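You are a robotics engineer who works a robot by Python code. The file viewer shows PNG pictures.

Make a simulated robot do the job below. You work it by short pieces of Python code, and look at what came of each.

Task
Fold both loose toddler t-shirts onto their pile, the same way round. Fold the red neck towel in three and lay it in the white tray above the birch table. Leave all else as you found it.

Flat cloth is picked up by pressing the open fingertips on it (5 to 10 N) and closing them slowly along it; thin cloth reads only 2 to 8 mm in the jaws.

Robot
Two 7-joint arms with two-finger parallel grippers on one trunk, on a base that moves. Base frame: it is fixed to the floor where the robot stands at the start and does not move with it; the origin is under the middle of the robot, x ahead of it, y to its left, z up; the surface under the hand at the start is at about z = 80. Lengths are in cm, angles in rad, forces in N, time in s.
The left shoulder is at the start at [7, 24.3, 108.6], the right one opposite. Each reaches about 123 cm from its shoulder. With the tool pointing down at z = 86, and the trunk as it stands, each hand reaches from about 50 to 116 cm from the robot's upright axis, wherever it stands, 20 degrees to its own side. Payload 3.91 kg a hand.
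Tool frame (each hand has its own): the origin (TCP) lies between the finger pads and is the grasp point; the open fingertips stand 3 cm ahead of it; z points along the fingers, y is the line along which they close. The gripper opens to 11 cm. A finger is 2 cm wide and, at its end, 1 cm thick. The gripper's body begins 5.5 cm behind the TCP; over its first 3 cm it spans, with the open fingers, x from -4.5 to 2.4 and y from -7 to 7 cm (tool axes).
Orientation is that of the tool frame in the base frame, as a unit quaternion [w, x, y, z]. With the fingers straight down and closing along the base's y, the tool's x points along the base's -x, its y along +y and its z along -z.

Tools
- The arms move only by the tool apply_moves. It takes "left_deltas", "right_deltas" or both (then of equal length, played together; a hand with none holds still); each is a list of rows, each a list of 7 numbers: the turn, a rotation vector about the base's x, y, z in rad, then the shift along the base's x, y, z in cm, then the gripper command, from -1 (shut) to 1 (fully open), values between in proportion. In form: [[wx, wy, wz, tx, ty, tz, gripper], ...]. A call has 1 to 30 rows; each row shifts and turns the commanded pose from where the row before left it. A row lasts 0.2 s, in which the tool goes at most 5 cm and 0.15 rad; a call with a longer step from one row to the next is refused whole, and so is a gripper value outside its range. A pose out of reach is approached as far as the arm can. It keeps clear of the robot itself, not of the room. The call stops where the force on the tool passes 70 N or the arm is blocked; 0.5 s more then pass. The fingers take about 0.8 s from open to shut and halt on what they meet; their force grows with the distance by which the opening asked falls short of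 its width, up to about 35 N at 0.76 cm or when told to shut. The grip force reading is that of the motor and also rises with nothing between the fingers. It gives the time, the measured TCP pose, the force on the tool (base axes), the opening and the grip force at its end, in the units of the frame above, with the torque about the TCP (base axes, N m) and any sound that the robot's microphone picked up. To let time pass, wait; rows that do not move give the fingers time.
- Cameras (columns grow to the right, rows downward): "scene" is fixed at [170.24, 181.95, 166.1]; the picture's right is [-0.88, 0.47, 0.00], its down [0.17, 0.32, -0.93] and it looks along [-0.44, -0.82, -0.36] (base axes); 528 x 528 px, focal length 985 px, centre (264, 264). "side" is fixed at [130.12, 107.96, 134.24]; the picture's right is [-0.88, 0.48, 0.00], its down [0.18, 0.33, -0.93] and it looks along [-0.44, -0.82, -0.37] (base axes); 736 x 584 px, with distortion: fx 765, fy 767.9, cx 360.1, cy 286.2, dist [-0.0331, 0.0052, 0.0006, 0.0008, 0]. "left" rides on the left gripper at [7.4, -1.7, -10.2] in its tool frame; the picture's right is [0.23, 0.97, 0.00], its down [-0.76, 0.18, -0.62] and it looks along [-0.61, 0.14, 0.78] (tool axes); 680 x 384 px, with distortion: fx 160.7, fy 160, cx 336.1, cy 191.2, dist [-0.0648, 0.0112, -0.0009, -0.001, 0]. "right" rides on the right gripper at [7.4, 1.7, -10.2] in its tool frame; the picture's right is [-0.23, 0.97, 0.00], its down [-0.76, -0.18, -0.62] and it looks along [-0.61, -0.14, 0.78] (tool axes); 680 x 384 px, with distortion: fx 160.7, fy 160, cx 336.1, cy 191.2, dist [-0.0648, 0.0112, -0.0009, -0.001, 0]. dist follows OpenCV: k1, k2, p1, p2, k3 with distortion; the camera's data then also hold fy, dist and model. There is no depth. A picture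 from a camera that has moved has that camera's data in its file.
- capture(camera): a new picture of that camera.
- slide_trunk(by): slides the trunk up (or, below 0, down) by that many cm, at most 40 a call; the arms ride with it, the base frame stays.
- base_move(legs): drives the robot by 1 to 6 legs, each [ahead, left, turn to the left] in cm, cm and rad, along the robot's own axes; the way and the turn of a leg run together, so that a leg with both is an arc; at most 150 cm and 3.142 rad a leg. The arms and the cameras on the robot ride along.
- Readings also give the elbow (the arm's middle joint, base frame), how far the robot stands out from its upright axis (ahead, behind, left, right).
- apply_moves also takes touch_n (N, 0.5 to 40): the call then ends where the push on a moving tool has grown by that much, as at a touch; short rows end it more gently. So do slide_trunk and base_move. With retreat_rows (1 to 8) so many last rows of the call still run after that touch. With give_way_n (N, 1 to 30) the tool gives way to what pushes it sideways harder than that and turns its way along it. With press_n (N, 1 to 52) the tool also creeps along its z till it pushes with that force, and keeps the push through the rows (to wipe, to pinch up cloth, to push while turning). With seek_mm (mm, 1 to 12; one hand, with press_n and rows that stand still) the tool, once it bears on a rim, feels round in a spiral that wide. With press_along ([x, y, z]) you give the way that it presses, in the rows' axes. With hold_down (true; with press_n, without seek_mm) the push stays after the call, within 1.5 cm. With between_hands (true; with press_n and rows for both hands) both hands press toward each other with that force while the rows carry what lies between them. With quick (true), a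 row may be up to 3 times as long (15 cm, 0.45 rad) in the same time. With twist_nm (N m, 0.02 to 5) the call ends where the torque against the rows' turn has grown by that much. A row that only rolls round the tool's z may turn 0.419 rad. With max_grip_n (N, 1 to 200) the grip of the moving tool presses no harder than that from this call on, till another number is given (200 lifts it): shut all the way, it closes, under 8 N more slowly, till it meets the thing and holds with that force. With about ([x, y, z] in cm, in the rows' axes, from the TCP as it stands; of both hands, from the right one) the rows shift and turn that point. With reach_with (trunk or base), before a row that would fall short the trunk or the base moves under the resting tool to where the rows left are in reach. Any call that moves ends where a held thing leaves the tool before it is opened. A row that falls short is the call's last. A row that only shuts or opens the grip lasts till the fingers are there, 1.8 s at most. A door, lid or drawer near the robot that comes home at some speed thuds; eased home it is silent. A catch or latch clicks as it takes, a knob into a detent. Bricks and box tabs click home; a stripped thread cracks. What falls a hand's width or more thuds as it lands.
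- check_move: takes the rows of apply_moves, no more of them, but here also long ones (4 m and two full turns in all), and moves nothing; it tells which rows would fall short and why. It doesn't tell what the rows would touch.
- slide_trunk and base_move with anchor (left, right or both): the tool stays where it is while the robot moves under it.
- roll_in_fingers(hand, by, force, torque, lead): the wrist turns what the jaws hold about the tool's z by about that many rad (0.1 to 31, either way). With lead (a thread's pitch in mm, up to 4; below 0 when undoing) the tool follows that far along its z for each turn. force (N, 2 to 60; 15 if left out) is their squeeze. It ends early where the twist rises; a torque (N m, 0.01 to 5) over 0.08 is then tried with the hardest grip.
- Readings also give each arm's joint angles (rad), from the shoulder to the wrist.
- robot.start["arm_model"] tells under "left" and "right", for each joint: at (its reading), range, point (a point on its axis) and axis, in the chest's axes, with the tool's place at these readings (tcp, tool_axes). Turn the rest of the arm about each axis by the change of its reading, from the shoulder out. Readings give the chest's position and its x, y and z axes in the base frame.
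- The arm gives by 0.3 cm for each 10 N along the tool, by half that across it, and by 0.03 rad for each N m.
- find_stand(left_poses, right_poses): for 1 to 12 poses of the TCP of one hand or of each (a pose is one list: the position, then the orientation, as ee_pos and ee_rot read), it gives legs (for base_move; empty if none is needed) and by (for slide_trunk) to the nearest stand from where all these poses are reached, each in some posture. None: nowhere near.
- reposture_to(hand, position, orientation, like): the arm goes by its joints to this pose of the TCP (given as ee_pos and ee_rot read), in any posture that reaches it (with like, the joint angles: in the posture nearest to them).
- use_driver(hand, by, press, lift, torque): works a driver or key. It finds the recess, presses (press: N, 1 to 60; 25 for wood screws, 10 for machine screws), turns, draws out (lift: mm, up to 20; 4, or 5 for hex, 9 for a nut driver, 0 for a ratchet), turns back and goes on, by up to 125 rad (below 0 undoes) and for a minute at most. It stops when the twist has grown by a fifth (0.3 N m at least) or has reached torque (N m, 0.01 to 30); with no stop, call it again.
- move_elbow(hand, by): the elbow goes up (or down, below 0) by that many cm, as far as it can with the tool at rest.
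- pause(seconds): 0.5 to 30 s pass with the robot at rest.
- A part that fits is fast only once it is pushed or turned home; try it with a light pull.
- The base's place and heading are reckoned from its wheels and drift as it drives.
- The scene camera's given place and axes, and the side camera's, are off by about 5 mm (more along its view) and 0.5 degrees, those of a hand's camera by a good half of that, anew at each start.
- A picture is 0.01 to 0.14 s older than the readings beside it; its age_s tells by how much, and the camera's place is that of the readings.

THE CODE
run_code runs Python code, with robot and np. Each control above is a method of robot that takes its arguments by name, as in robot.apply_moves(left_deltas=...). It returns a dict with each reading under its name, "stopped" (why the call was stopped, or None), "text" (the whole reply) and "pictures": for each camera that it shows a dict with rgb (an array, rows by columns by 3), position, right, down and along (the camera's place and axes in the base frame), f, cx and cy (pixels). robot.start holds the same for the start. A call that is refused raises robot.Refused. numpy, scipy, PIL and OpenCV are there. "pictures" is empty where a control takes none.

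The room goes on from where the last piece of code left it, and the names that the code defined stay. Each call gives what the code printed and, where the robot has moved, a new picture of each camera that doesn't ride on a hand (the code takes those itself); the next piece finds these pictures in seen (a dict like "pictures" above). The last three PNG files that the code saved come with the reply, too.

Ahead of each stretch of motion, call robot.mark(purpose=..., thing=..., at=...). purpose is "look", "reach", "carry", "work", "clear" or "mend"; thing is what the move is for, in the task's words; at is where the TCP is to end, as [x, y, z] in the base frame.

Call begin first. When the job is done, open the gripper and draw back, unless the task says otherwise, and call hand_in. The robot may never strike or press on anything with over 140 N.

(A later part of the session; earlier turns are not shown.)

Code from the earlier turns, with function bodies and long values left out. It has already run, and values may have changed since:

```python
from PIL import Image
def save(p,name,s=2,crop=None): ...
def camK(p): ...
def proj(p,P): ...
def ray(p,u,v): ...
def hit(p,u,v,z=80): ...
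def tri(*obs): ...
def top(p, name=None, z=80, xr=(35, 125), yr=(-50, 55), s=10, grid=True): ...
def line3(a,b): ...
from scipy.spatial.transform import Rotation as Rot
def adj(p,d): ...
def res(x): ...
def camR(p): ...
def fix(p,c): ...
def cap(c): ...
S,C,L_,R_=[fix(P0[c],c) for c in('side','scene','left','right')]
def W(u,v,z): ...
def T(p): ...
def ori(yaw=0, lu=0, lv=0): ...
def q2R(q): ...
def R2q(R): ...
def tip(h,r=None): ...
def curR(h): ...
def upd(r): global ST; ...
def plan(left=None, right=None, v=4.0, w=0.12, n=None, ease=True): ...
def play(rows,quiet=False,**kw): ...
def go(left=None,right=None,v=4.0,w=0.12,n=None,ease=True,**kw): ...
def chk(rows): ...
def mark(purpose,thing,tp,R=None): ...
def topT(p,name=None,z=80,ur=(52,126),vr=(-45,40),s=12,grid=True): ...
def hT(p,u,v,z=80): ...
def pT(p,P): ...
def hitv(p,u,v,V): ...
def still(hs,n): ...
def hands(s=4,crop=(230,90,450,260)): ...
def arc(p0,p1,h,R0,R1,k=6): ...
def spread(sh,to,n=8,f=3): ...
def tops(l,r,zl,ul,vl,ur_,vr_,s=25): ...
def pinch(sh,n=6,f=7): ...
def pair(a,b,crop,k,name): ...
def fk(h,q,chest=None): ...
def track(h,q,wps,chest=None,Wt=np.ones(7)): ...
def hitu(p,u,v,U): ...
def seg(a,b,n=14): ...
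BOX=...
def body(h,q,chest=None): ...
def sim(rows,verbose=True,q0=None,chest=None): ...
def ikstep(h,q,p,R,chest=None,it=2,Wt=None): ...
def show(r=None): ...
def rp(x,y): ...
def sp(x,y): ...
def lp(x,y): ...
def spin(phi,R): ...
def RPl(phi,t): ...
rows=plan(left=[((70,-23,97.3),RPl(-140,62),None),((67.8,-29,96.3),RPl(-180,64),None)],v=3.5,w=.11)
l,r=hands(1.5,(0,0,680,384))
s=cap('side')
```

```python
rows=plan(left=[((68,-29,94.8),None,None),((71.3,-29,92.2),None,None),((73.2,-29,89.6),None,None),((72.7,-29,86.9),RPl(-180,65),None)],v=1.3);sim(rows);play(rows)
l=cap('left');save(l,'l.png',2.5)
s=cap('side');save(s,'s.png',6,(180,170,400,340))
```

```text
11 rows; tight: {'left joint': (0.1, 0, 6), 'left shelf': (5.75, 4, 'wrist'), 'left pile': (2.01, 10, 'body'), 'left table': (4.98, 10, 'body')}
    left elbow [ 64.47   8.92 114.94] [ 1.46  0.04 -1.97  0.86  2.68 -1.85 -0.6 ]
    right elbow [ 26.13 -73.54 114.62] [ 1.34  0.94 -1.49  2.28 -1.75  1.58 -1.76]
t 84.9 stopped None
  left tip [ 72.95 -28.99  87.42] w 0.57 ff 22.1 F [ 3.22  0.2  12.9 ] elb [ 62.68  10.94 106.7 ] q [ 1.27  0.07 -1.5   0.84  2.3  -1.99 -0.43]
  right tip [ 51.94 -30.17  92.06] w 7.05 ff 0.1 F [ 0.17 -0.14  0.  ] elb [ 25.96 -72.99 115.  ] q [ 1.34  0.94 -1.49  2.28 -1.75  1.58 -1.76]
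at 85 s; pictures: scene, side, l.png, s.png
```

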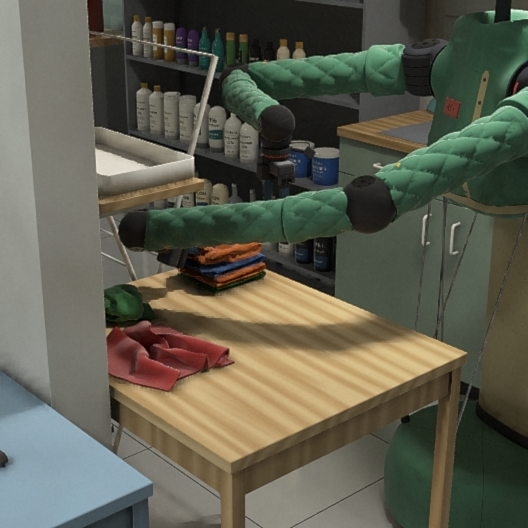

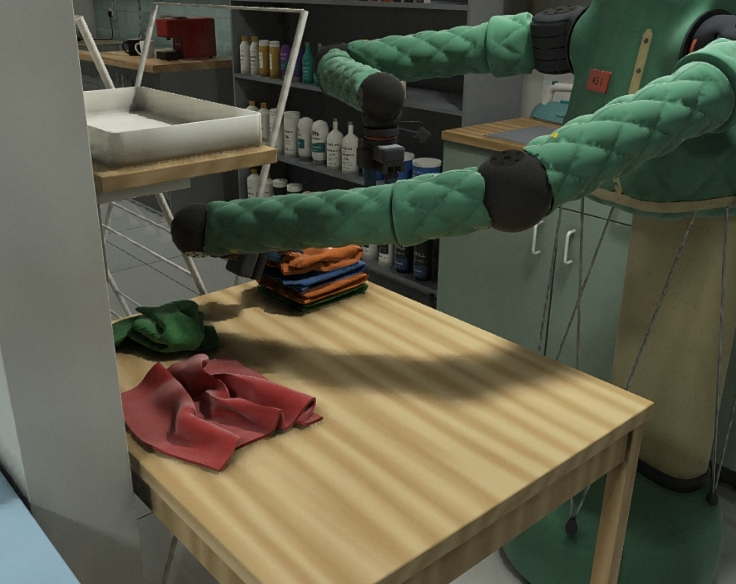

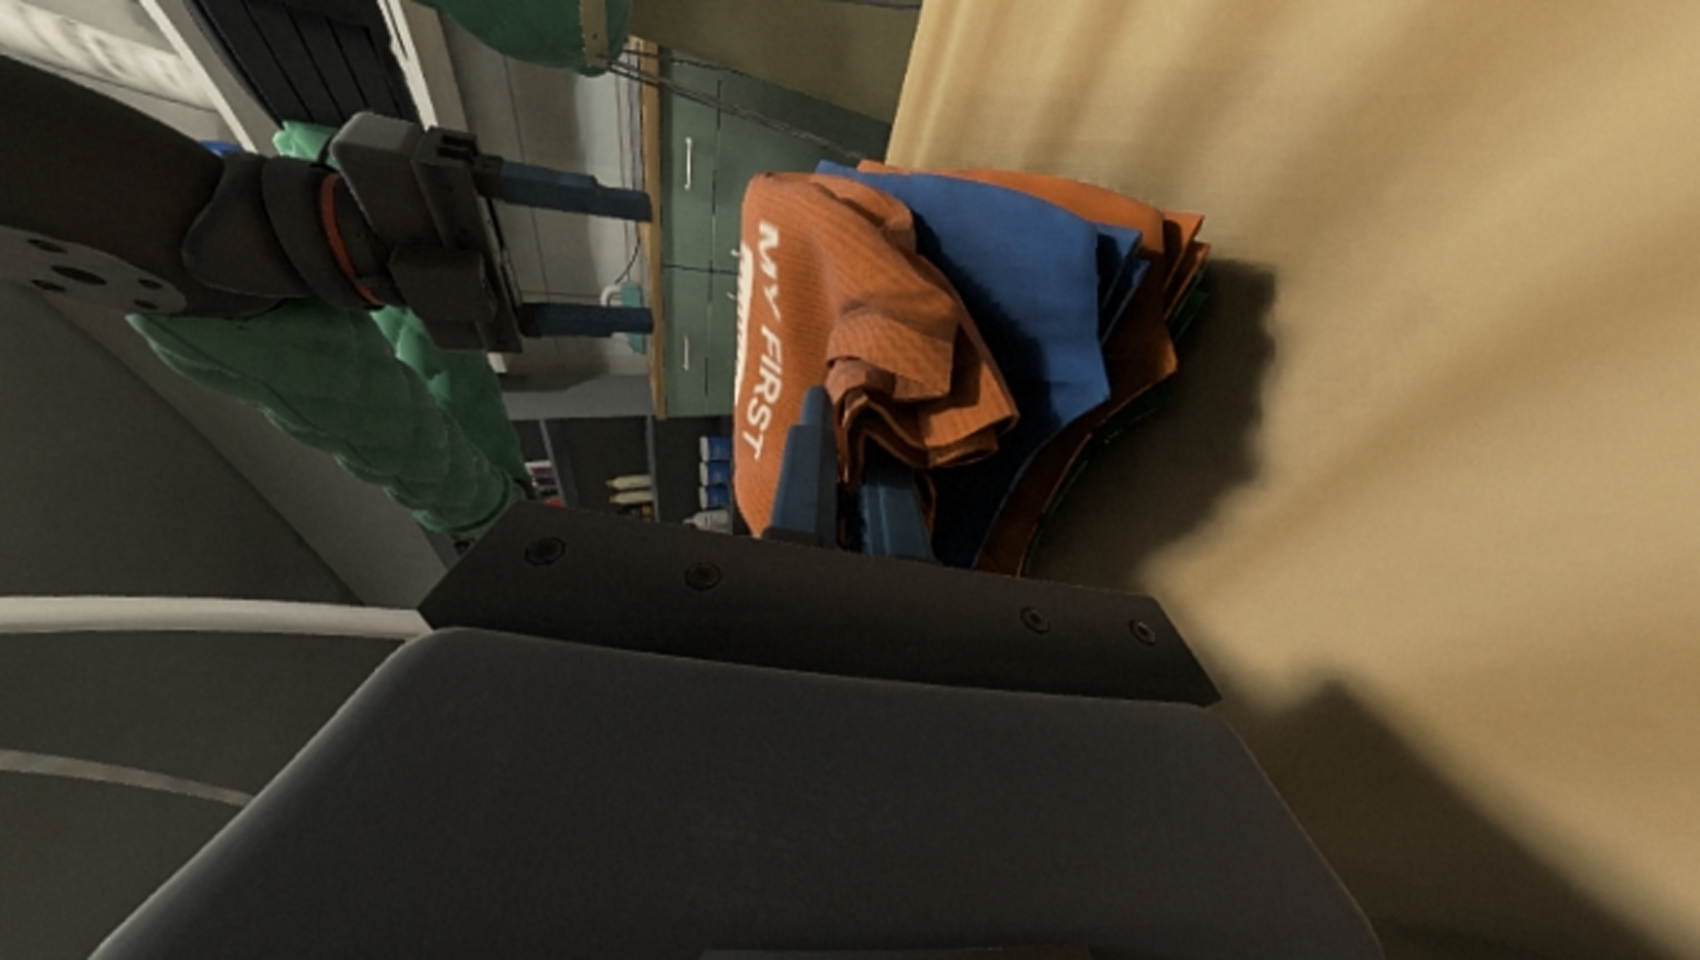

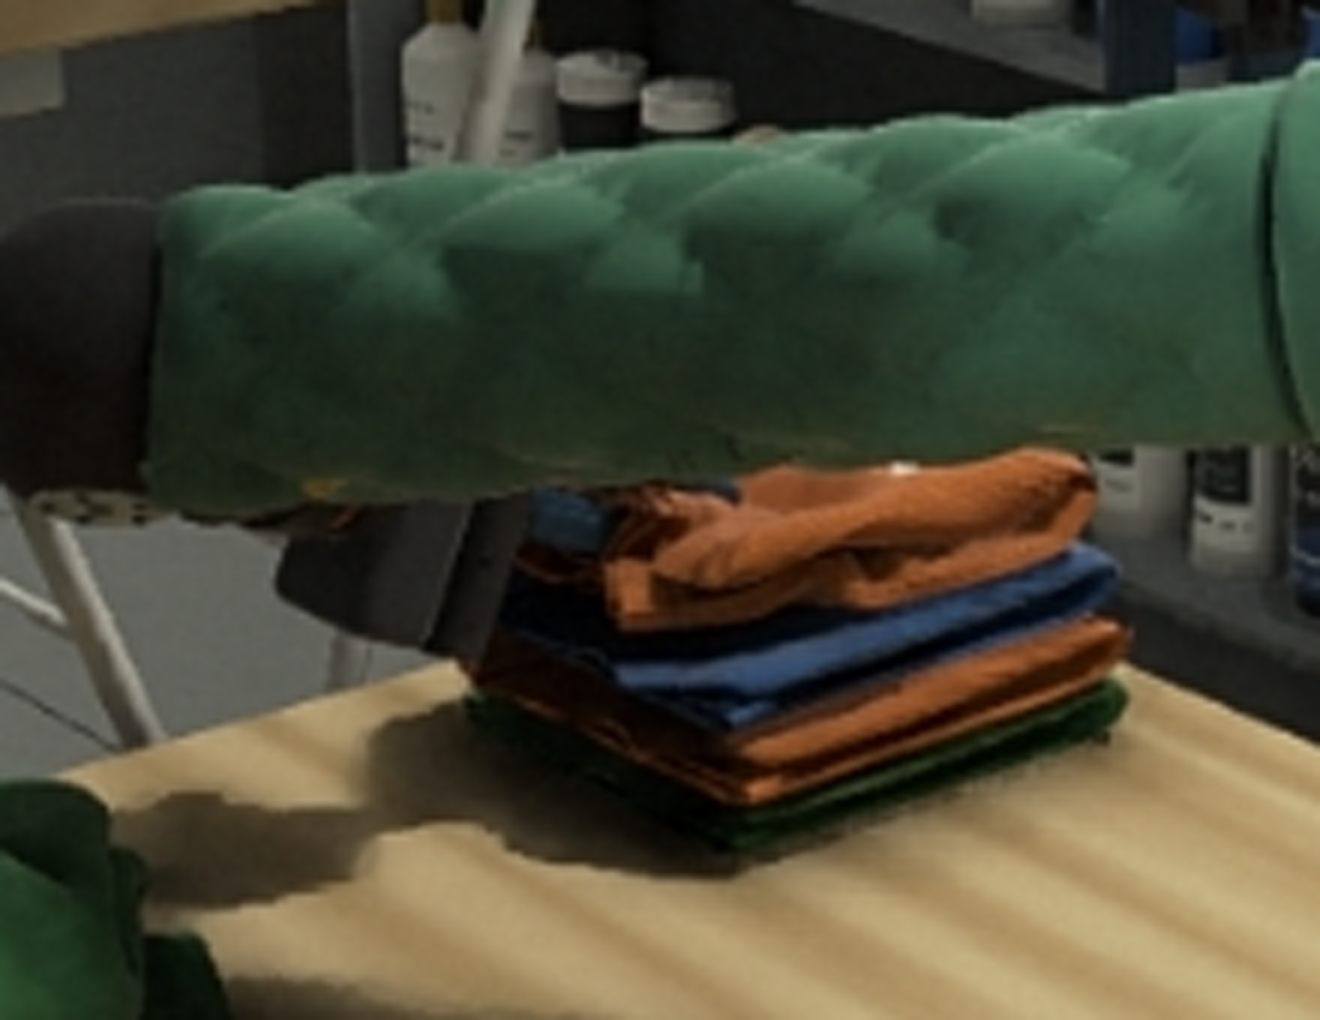

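```python
mark('clear','folded orange t-shirt on the pile',(81,-29,88.5),RPl(-180,44))
rows=plan(left=[((72.6,-29,88.3),RPl(-180,64),1.6),((72.5,-29,88.6),RPl(-180,62),2.4),((76.5,-29,88.4),RPl(-180,52),2.4)],v=1.3);sim(rows);play(rows)
l=cap('left');save(l,'l.png',2.5)
s=cap('side');save(s,'s.png',6,(180,170,400,340))
```

```text
6 rows; tight: {'left joint': (0.06, 0, 6), 'left shelf': (4.39, 5, 'wrist'), 'left pile': (2.59, 0, 'body'), 'left table': (6.32, 0, 'body'), 'left bracket': (6.28, 5, 'wrist')}
    left elbow [ 64.8   10.2  115.89] [ 1.46  0.07 -1.82  0.87  2.41 -1.8  -0.57]
    right elbow [ 26.07 -73.48 114.69] [ 1.34  0.94 -1.49  2.28 -1.75  1.58 -1.76]
t 86.7 stopped None
  left tip [ 76.25 -29.    87.93] w 2.37 ff 0.2 F [-0.02 -0.1  -0.4 ] elb [ 63.85  11.6  110.19] q [ 1.34  0.09 -1.54  0.88  2.16 -1.9  -0.48]
  right tip [ 51.97 -30.19  92.04] w 7.05 ff 0.1 F [-0.08  0.12  0.  ] elb [ 25.96 -72.99 115.  ] q [ 1.34  0.94 -1.49  2.28 -1.75  1.58 -1.76]
at 87 s; pictures: scene, side, l.png, s.png
```

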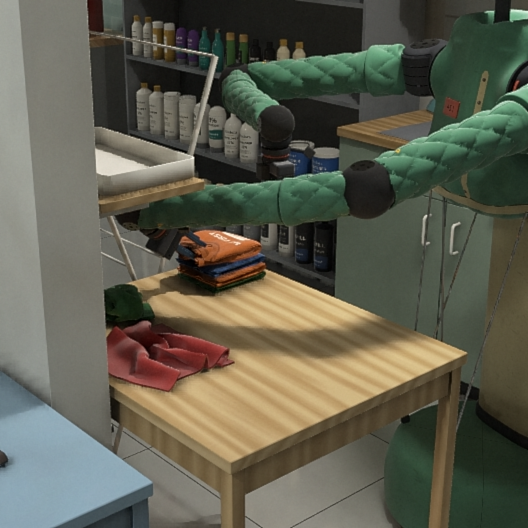

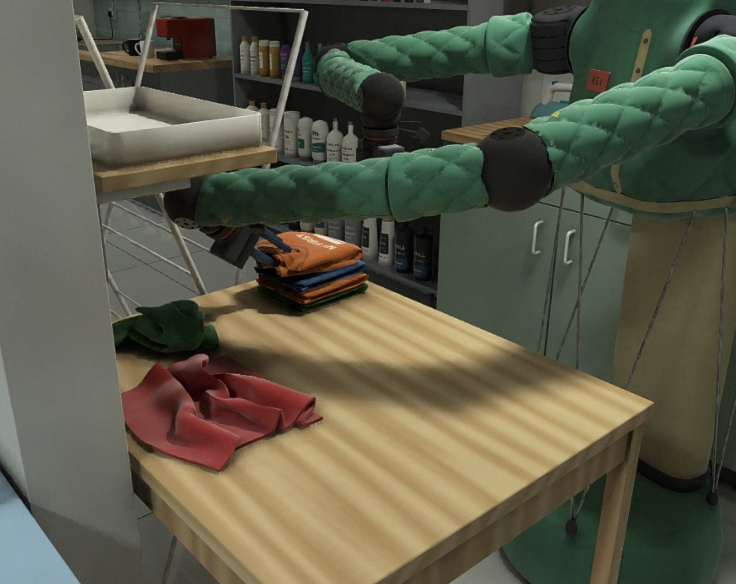

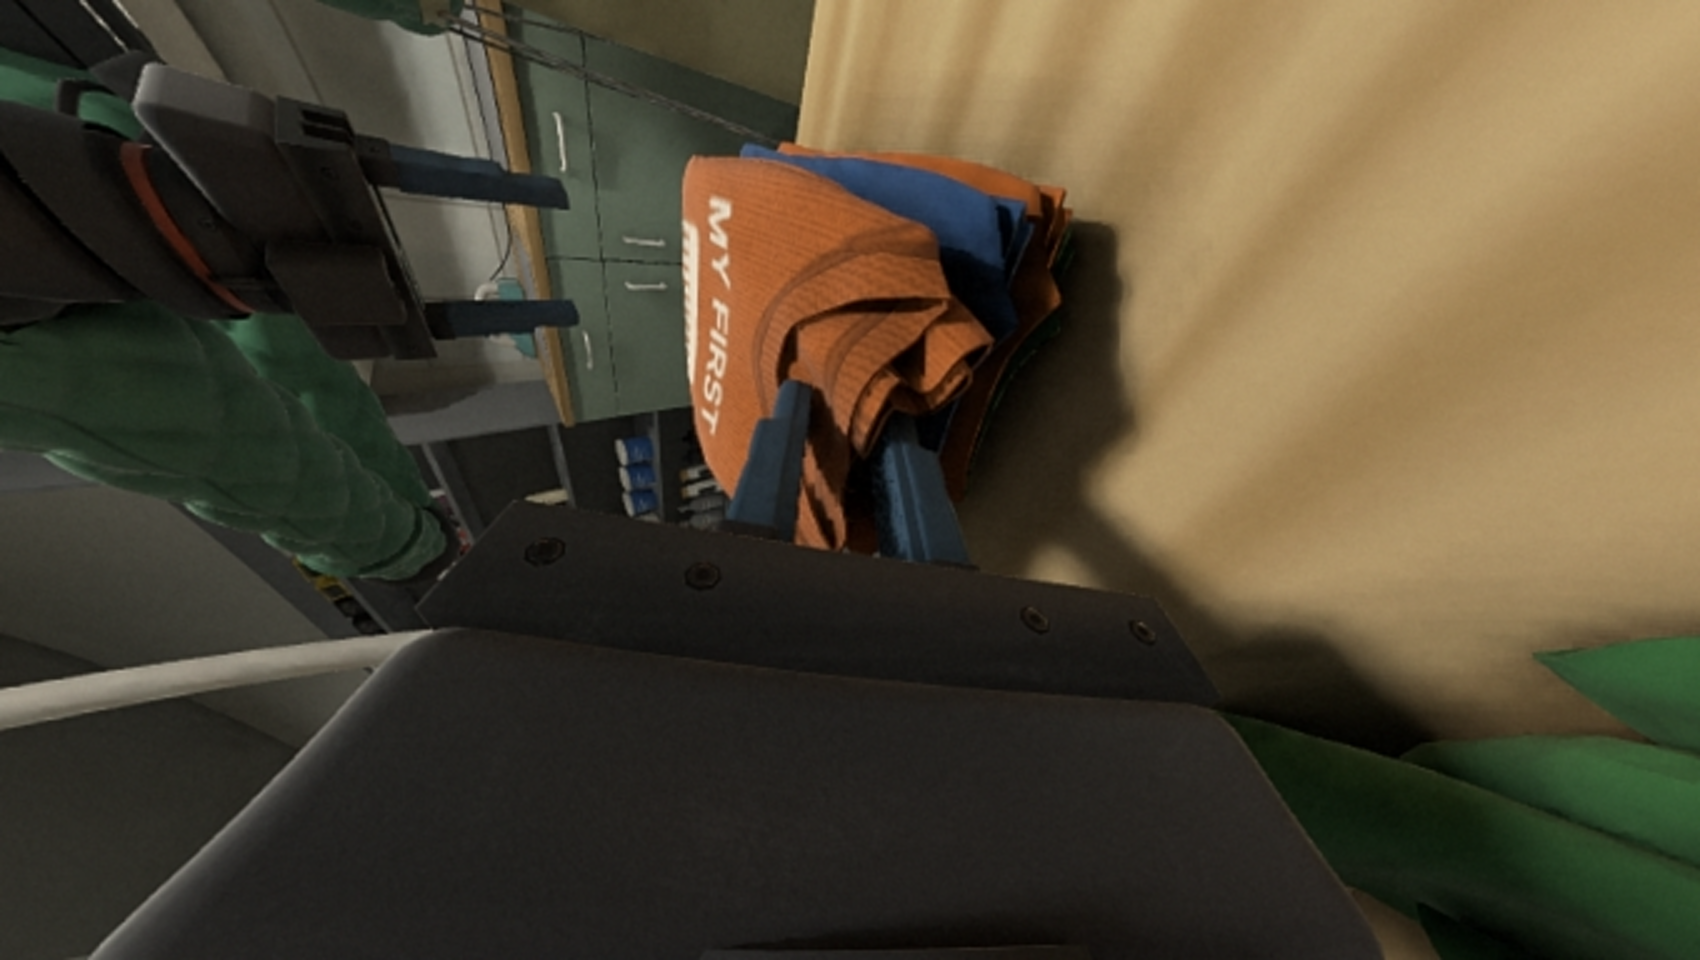

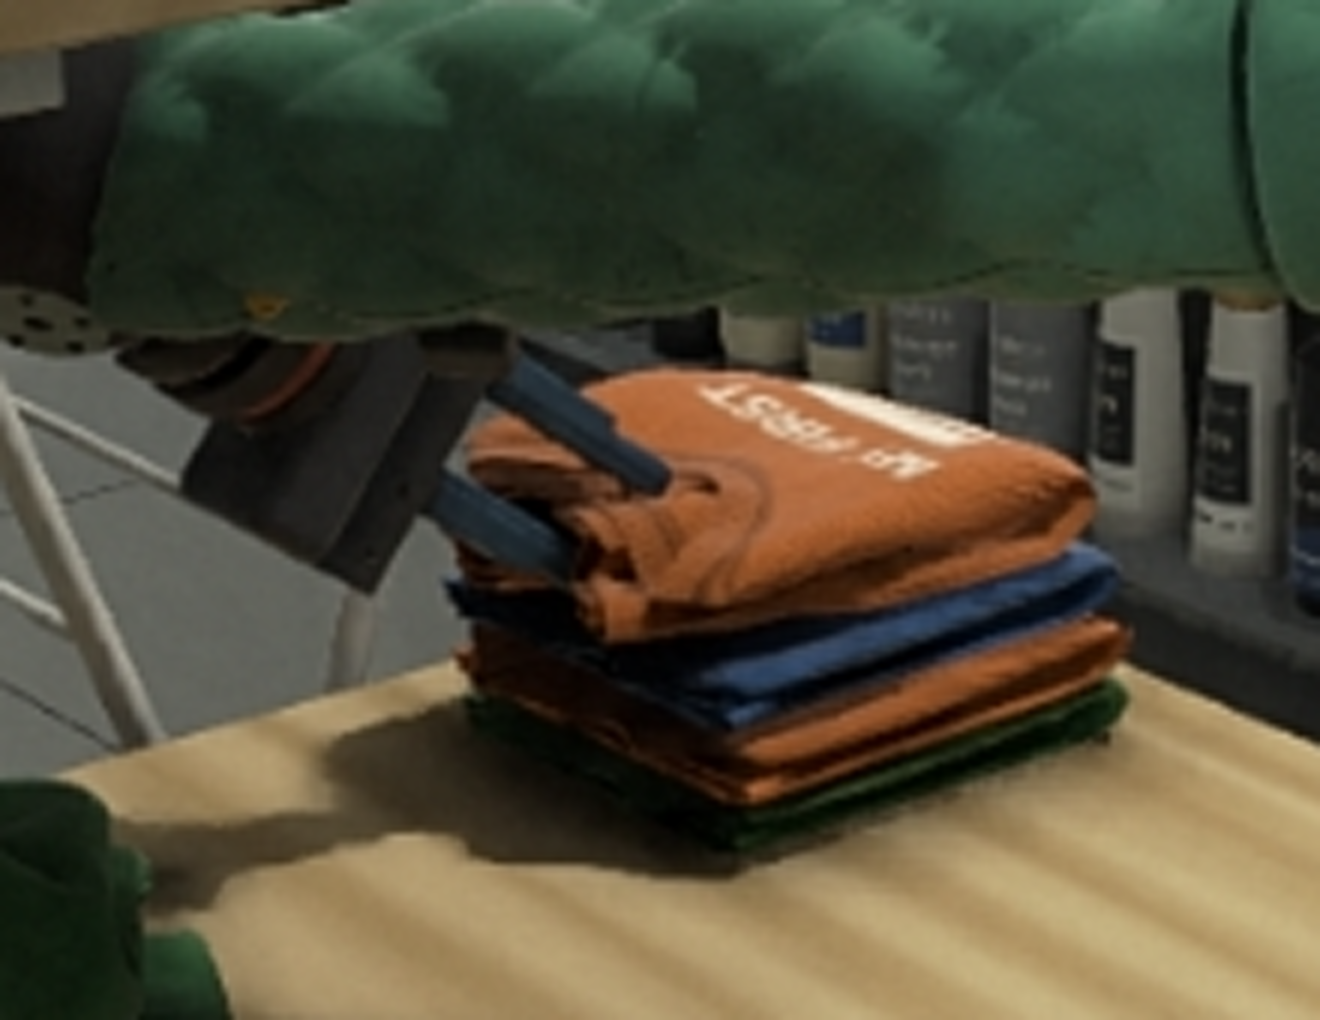

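```python
rows=plan(left=[((82,-29,86.8),RPl(-180,42),2.4),((84,-27.5,86.8),RPl(-165,32),2.4),((87,-22,88.5),ori(-45,-2,14),3),((88,-20,90),ori(-15,-18,8),4)],v=3,w=.11);sim(rows);chk(rows)
```

```text
18 rows; tight: {'left joint': (0.15, 0, 6), 'left shelf': (0.43, 6, 'wrist'), 'left bracket': (2.83, 3, 'wrist')}
    left elbow [ 65.75  26.85 130.4 ] [ 1.75  0.38 -2.05  1.56  1.43 -0.99  1.22]
    right elbow [ 26.17 -73.55 114.63] [ 1.34  0.94 -1.49  2.28 -1.75  1.58 -1.76]
18 rows: every row is in reach
at 87 s; pictures: scene, side
```

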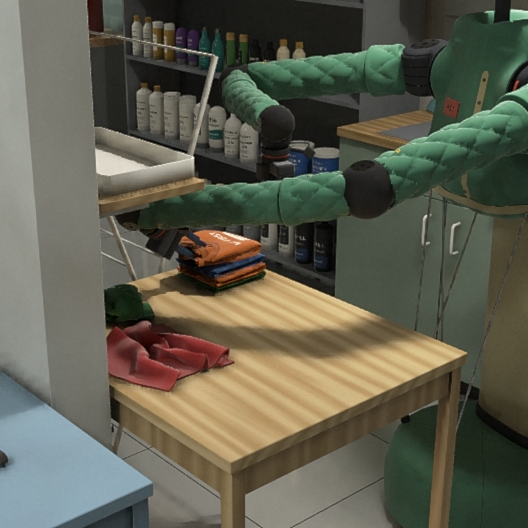

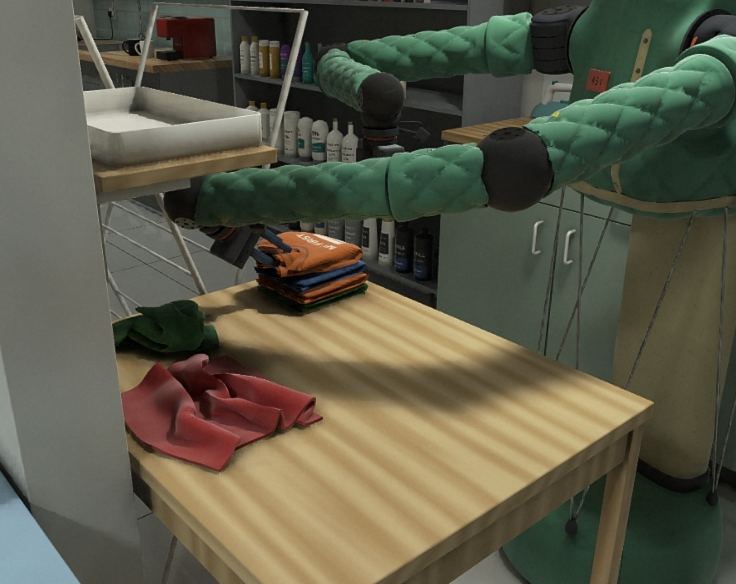

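```python
rows=plan(left=[((81.3,-29,87),RPl(-180,48),2.4),((83.5,-28,87),RPl(-150,45),2.4),((86,-25,88),RPl(-100,36),3),((87,-21,90),ori(-5,-16,16),4)],v=3,w=.11);sim(rows);chk(rows)
play(rows)
l=cap('left');save(l,'l.png',2.5)
s=cap('side');save(s,'s.png',6,(180,170,400,340))
```

```text
21 rows; tight: {'left joint': (0.13, 0, 6), 'left shelf': (2.59, 9, 'wrist'), 'left bracket': (2.96, 4, 'wrist')}
    left elbow [ 63.91  22.78 139.39] [ 1.94  0.28 -2.35  1.59  1.69 -0.61  1.38]
    right elbow [ 26.17 -73.55 114.63] [ 1.34  0.94 -1.49  2.28 -1.75  1.58 -1.76]
21 rows: every row is in reach
t 91.4 stopped None
  left tip [ 87.04 -20.91  89.99] w 3.96 ff 0.1 F [ 0.1  -0.02 -0.3 ] elb [ 65.45  31.22 125.4 ] q [ 1.66  0.45 -1.9   1.6   1.38 -0.95  1.38]
  right tip [ 51.98 -30.2   92.04] w 7.05 ff 0.1 F [-0.01  0.41  0.1 ] elb [ 25.84 -73.06 114.8 ] q [ 1.35  0.94 -1.49  2.28 -1.74  1.58 -1.76]
at 91 s; pictures: scene, side, l.png, s.png
```

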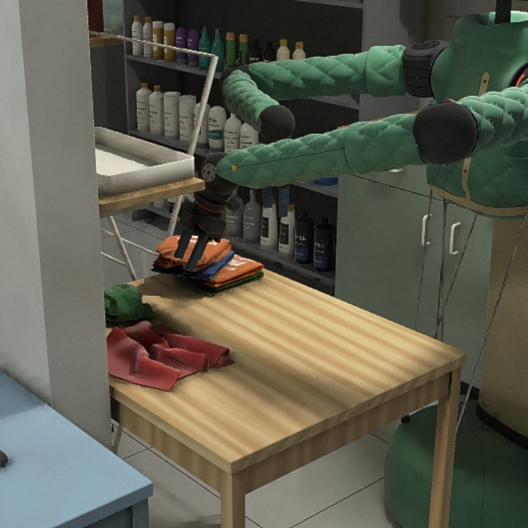

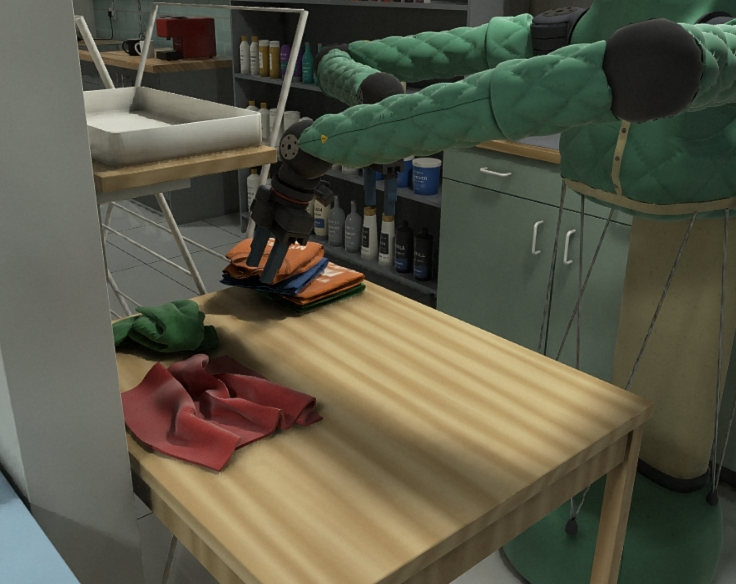

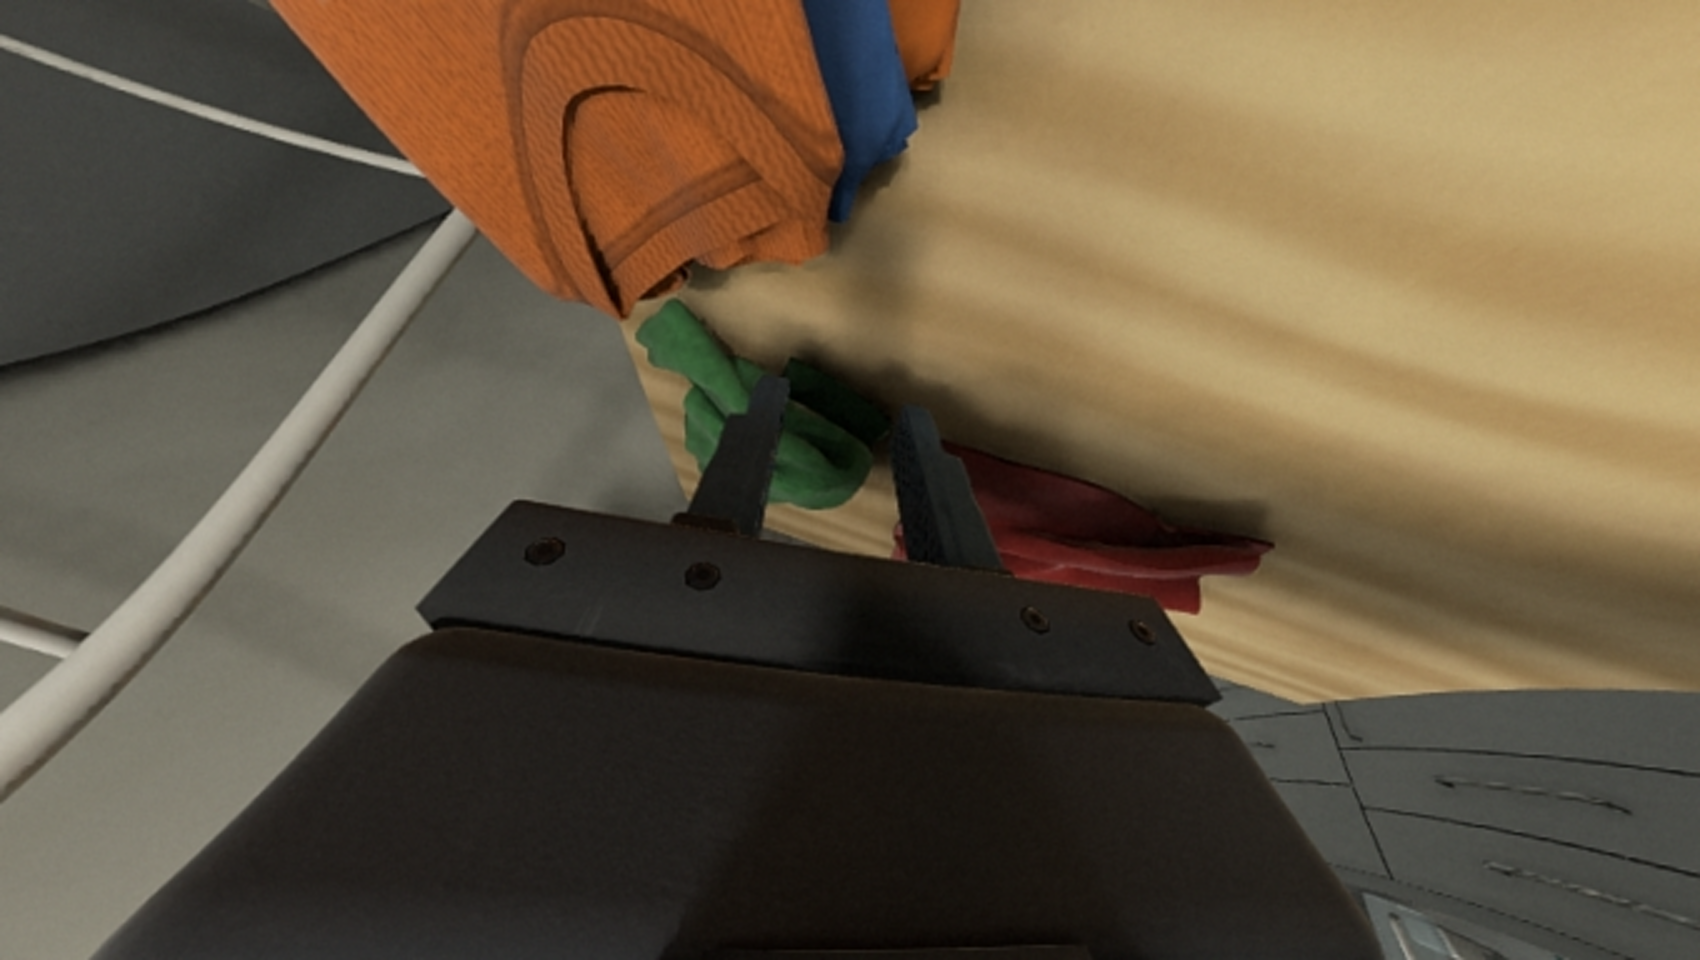

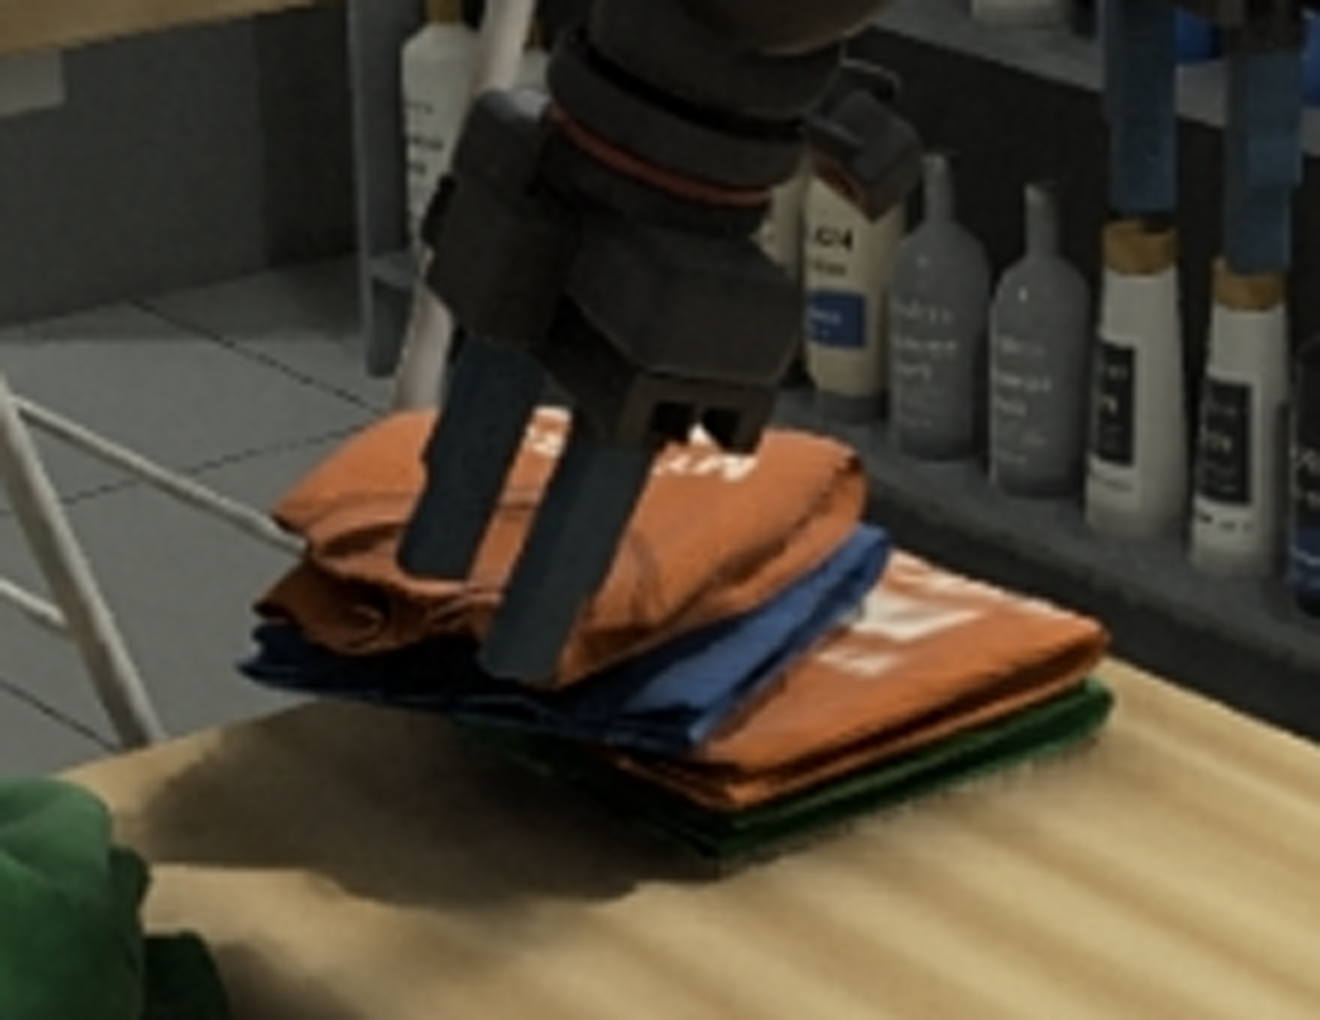

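```python
r=cap('right');c=cap('scene')
pair(S,s,(210,220,385,330),5.5,'a.png');pair(C,c,(140,225,280,305),7,'b.png');save(r,'r.png',6,(270,130,470,250))
```

```text
at 91 s; pictures: a.png, b.png, r.png
```

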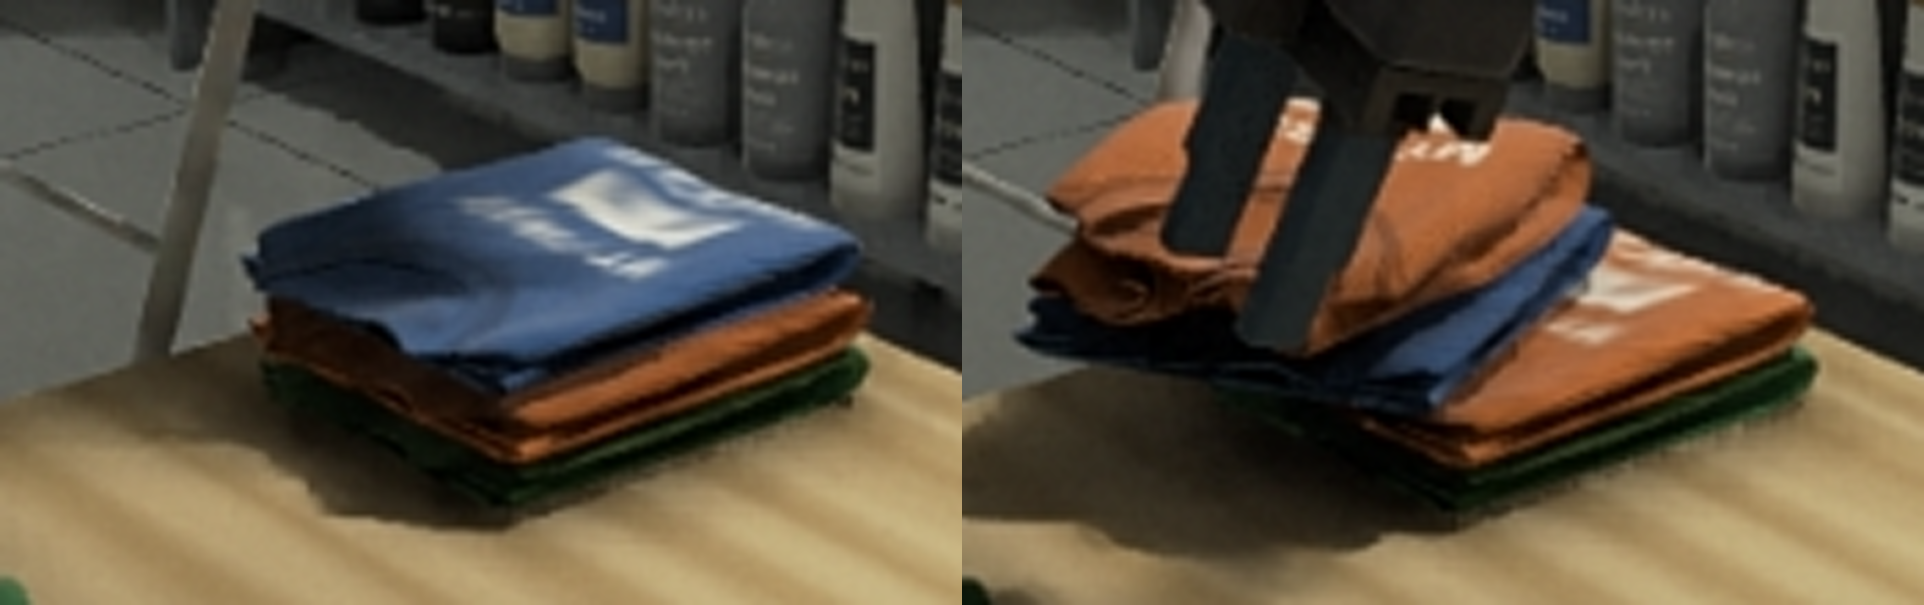

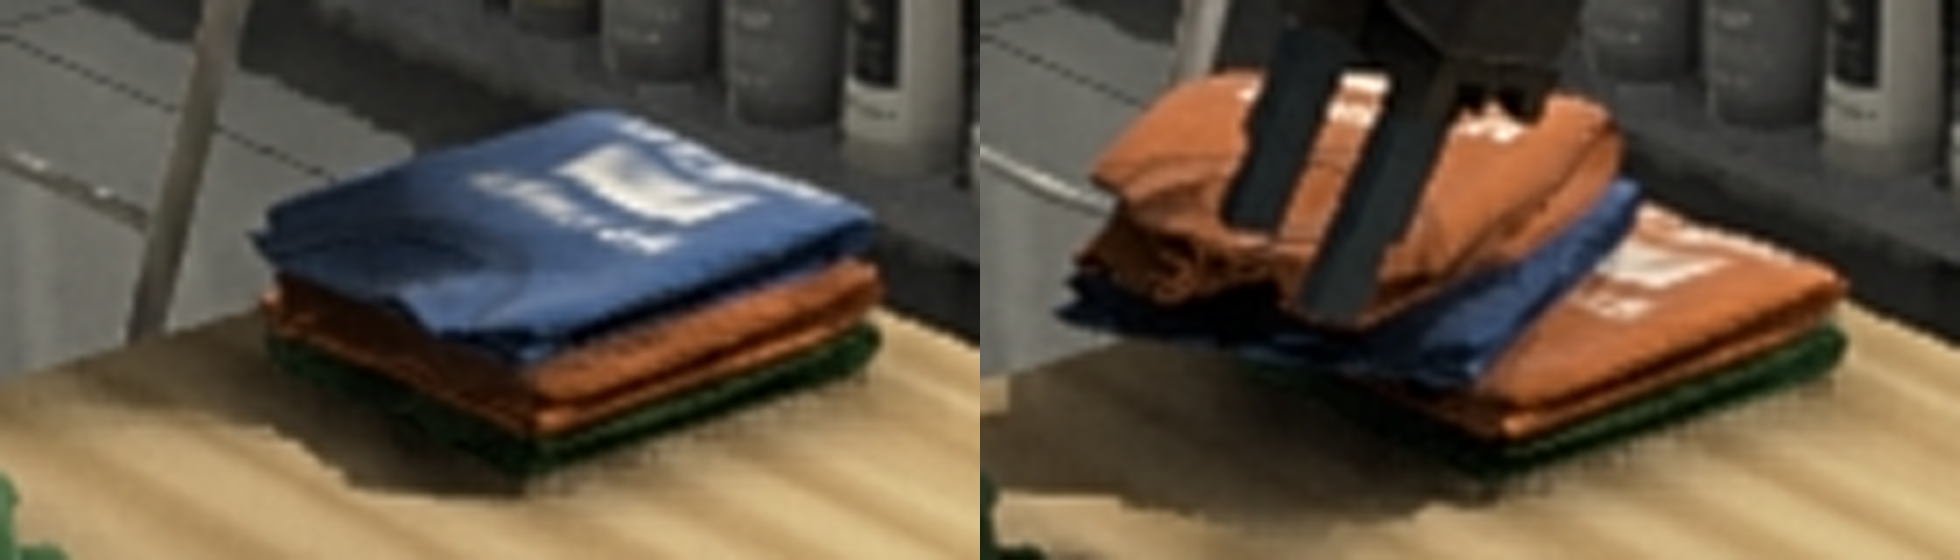

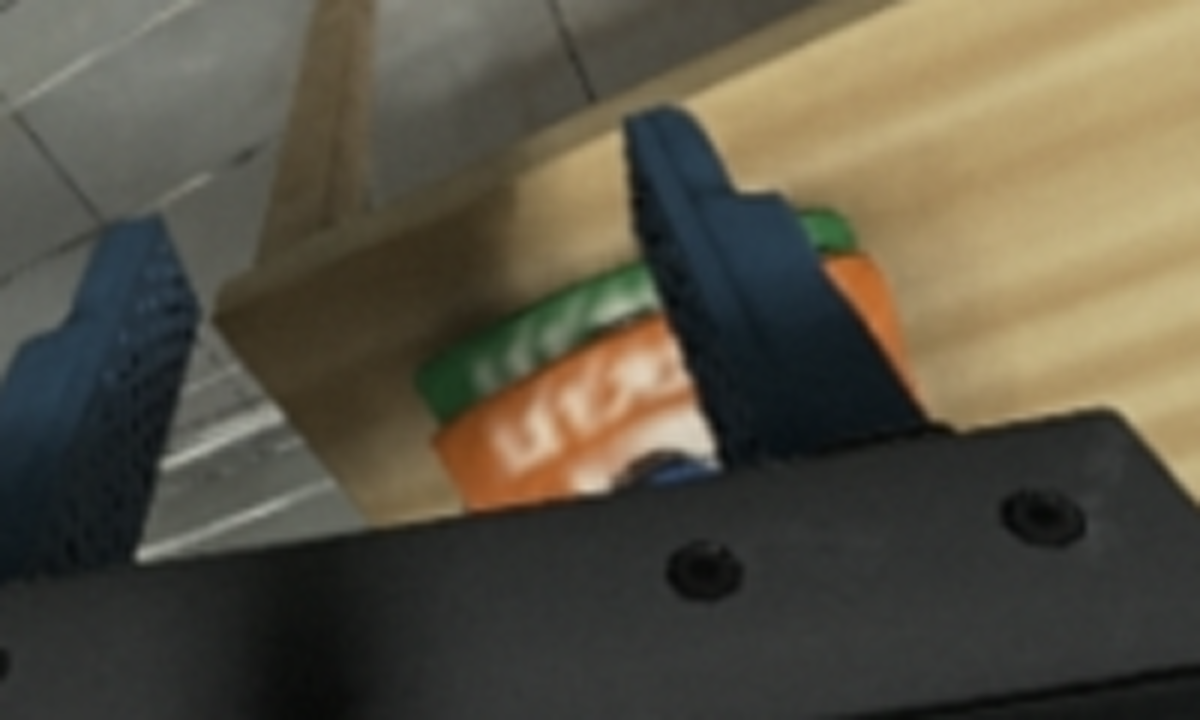

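```python
f=lambda x,y:(210+x/5.5,220+y/5.5)
o=[(858,240,85.1),(500,392,83.9),(243,260,84.0)];n_=[(648,212),(470,412),(53,338)]
O=np.array([hT(S,*f(x,y),z) for x,y,z in o]);Nw=np.array([hT(s,*f(*p),o[i][2]) for i,p in enumerate(n_)])
print(O,Nw,sep='\n')
for i,j in((0,1),(1,2),(0,2)):
    a=O[j]-O[i];b=Nw[j]-Nw[i];print(np.linalg.norm(a),np.linalg.norm(b),np.degrees(np.arctan2(b[1],b[0])-np.arctan2(a[1],a[0])))
X,e=tri((s,*f(470,412)),(l,906/2.5,148/2.5));print(T(X),e)
a=topT(l,z=84.3,ur=(68,100),vr=(-42,-12),s=25);b=topT(s,z=84.3,ur=(60,92),vr=(-45,-15),s=25)
Image.fromarray(np.hstack([a,b])).save('a.png')
```

```text
[[ 62.53 -22.34  85.1 ]
 [ 78.1  -21.64  83.9 ]
 [ 77.91 -36.43  84.  ]]
[[ 66.25 -29.    85.1 ]
 [ 79.79 -20.93  83.9 ]
 [ 86.61 -34.35  84.  ]]
15.63261843554579 15.808626059085917 28.230825493361277
14.788523544120986 15.055192890322104 27.6566075063195
20.88564388595132 21.07529262276915 27.757390262968034
[ 80.1  -20.98  84.05] [0.29401172530818115, 0.29401172530817515]
at 91 s; pictures: a.png
```

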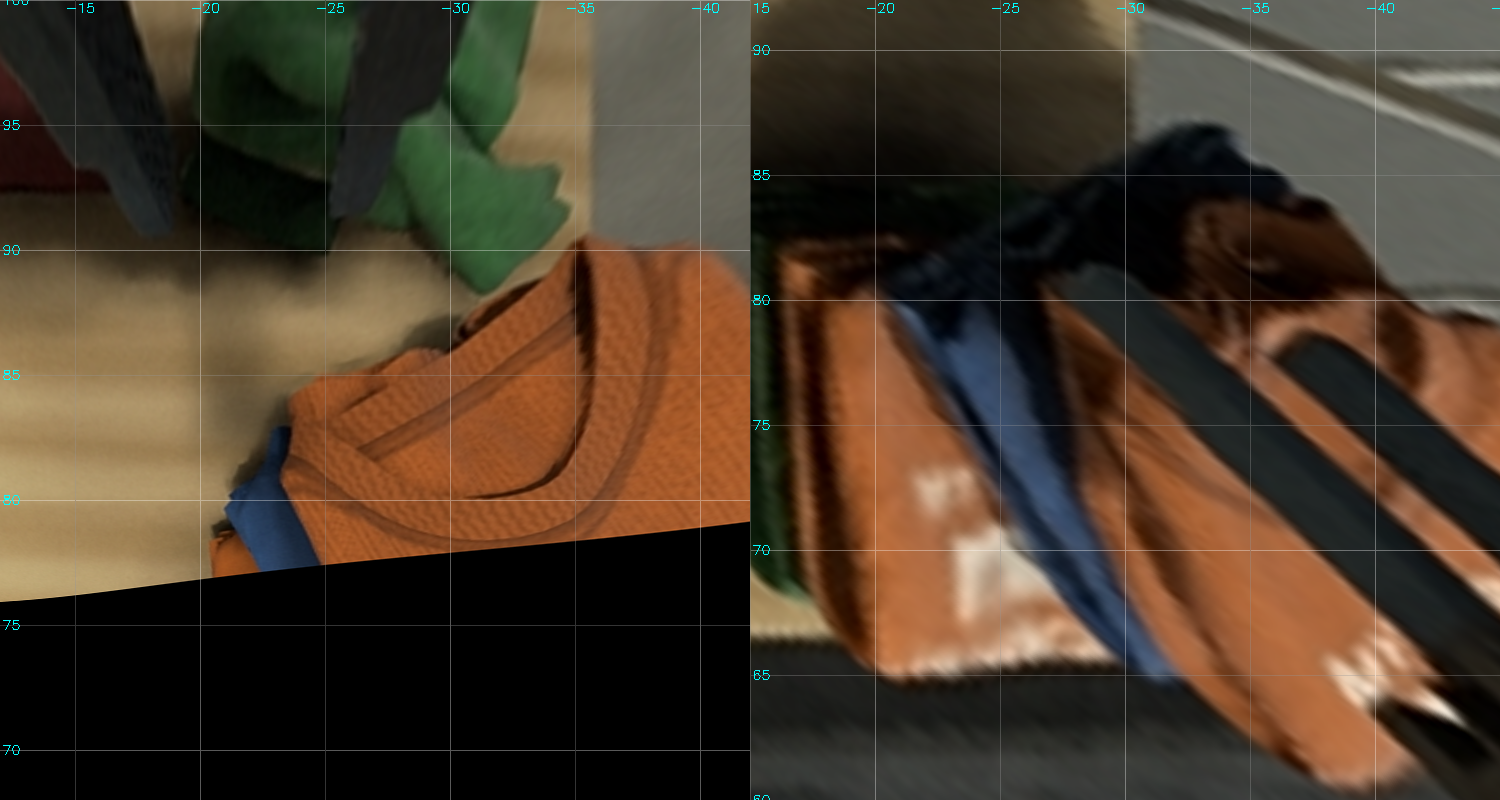

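```python
X,e=tri((L_,136,213),(l,675/2.5,298/2.5));print('green lobe',T(X),e)
PV=np.array([77.5,-17.9])
def pushpose(a,extra=0,z=83.2,lean=8,side=0):
    # a: turn of the blue shirt still left (deg); extra: stand-off along its normal
    R=Rot.from_euler('z',a,degrees=True);p=R.apply([80.5+extra-PV[0],-30.6+side-PV[1],0])+[*PV,z]
    return (p,spin(a,ori(0,lean)),7)
p1=pushpose(28,2.0,88.5,0);p2=pushpose(28,1.6,83.2,8)
rows=plan(left=[p1,p2],v=2.5);sim(rows);chk(rows);print(p1[0],p2[0])
sim(plan(left=[p1,p2]+[pushpose(a) for a in(28,21,14,7,0)]))
```

```text
green lobe [ 91.17 -34.27  80.59] [0.16005837088873665, 0.16005837088872188]
9 rows; tight: {'left shelf': (3.34, 6, 'wrist')}
    left elbow [ 66.18  16.76 118.89] [ 1.53  0.19 -1.84  1.12  1.79 -1.3   1.6 ]
    right elbow [ 26.06 -73.44 114.54] [ 1.35  0.94 -1.49  2.28 -1.74  1.58 -1.76]
9 rows: every row is in reach
[ 87.88 -26.77  88.5 ] [ 87.52 -26.95  83.2 ]
13 rows; tight: {'left shelf': (3.43, 6, 'wrist')}
    left elbow [ 65.95  14.62 119.16] [ 1.53  0.15 -1.84  1.23  1.75 -1.34  1.26]
    right elbow [ 26.06 -73.44 114.54] [ 1.35  0.94 -1.49  2.28 -1.74  1.58 -1.76]
at 91 s; pictures: scene, side
```

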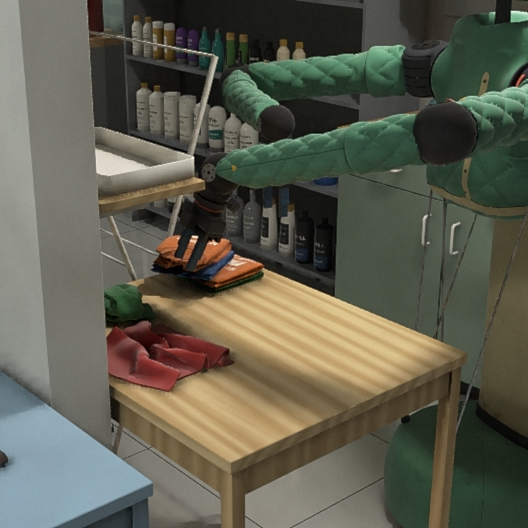

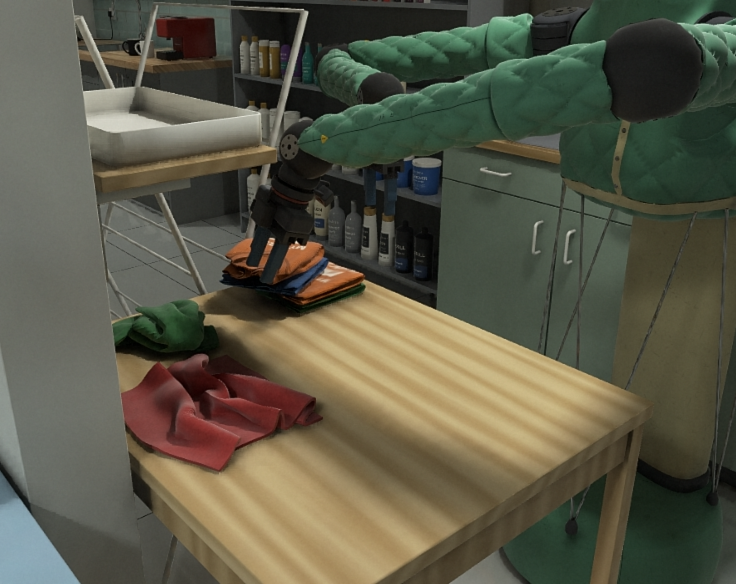

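```python
mark('mend','blue t-shirt of the pile, push it back',p2[0],p2[1])
play(rows)
l=cap('left');save(l,'l.png',2.5)
s=cap('side');save(s,'s.png',6,(180,190,400,340))
```

```text
t 93.7 stopped None
  left tip [ 87.38 -27.03  83.24] w 6.87 ff 0.1 F [ 0.04  0.2  -0.2 ] elb [ 65.93  17.29 118.9 ] q [ 1.52  0.2  -1.83  1.13  1.78 -1.3   1.59]
  right tip [ 51.93 -30.22  92.06] w 7.05 ff 0.1 F [-0.44  0.3   0.2 ] elb [ 25.84 -73.06 115.1 ] q [ 1.34  0.94 -1.49  2.28 -1.75  1.58 -1.76]
at 94 s; pictures: scene, side, l.png, s.png
```

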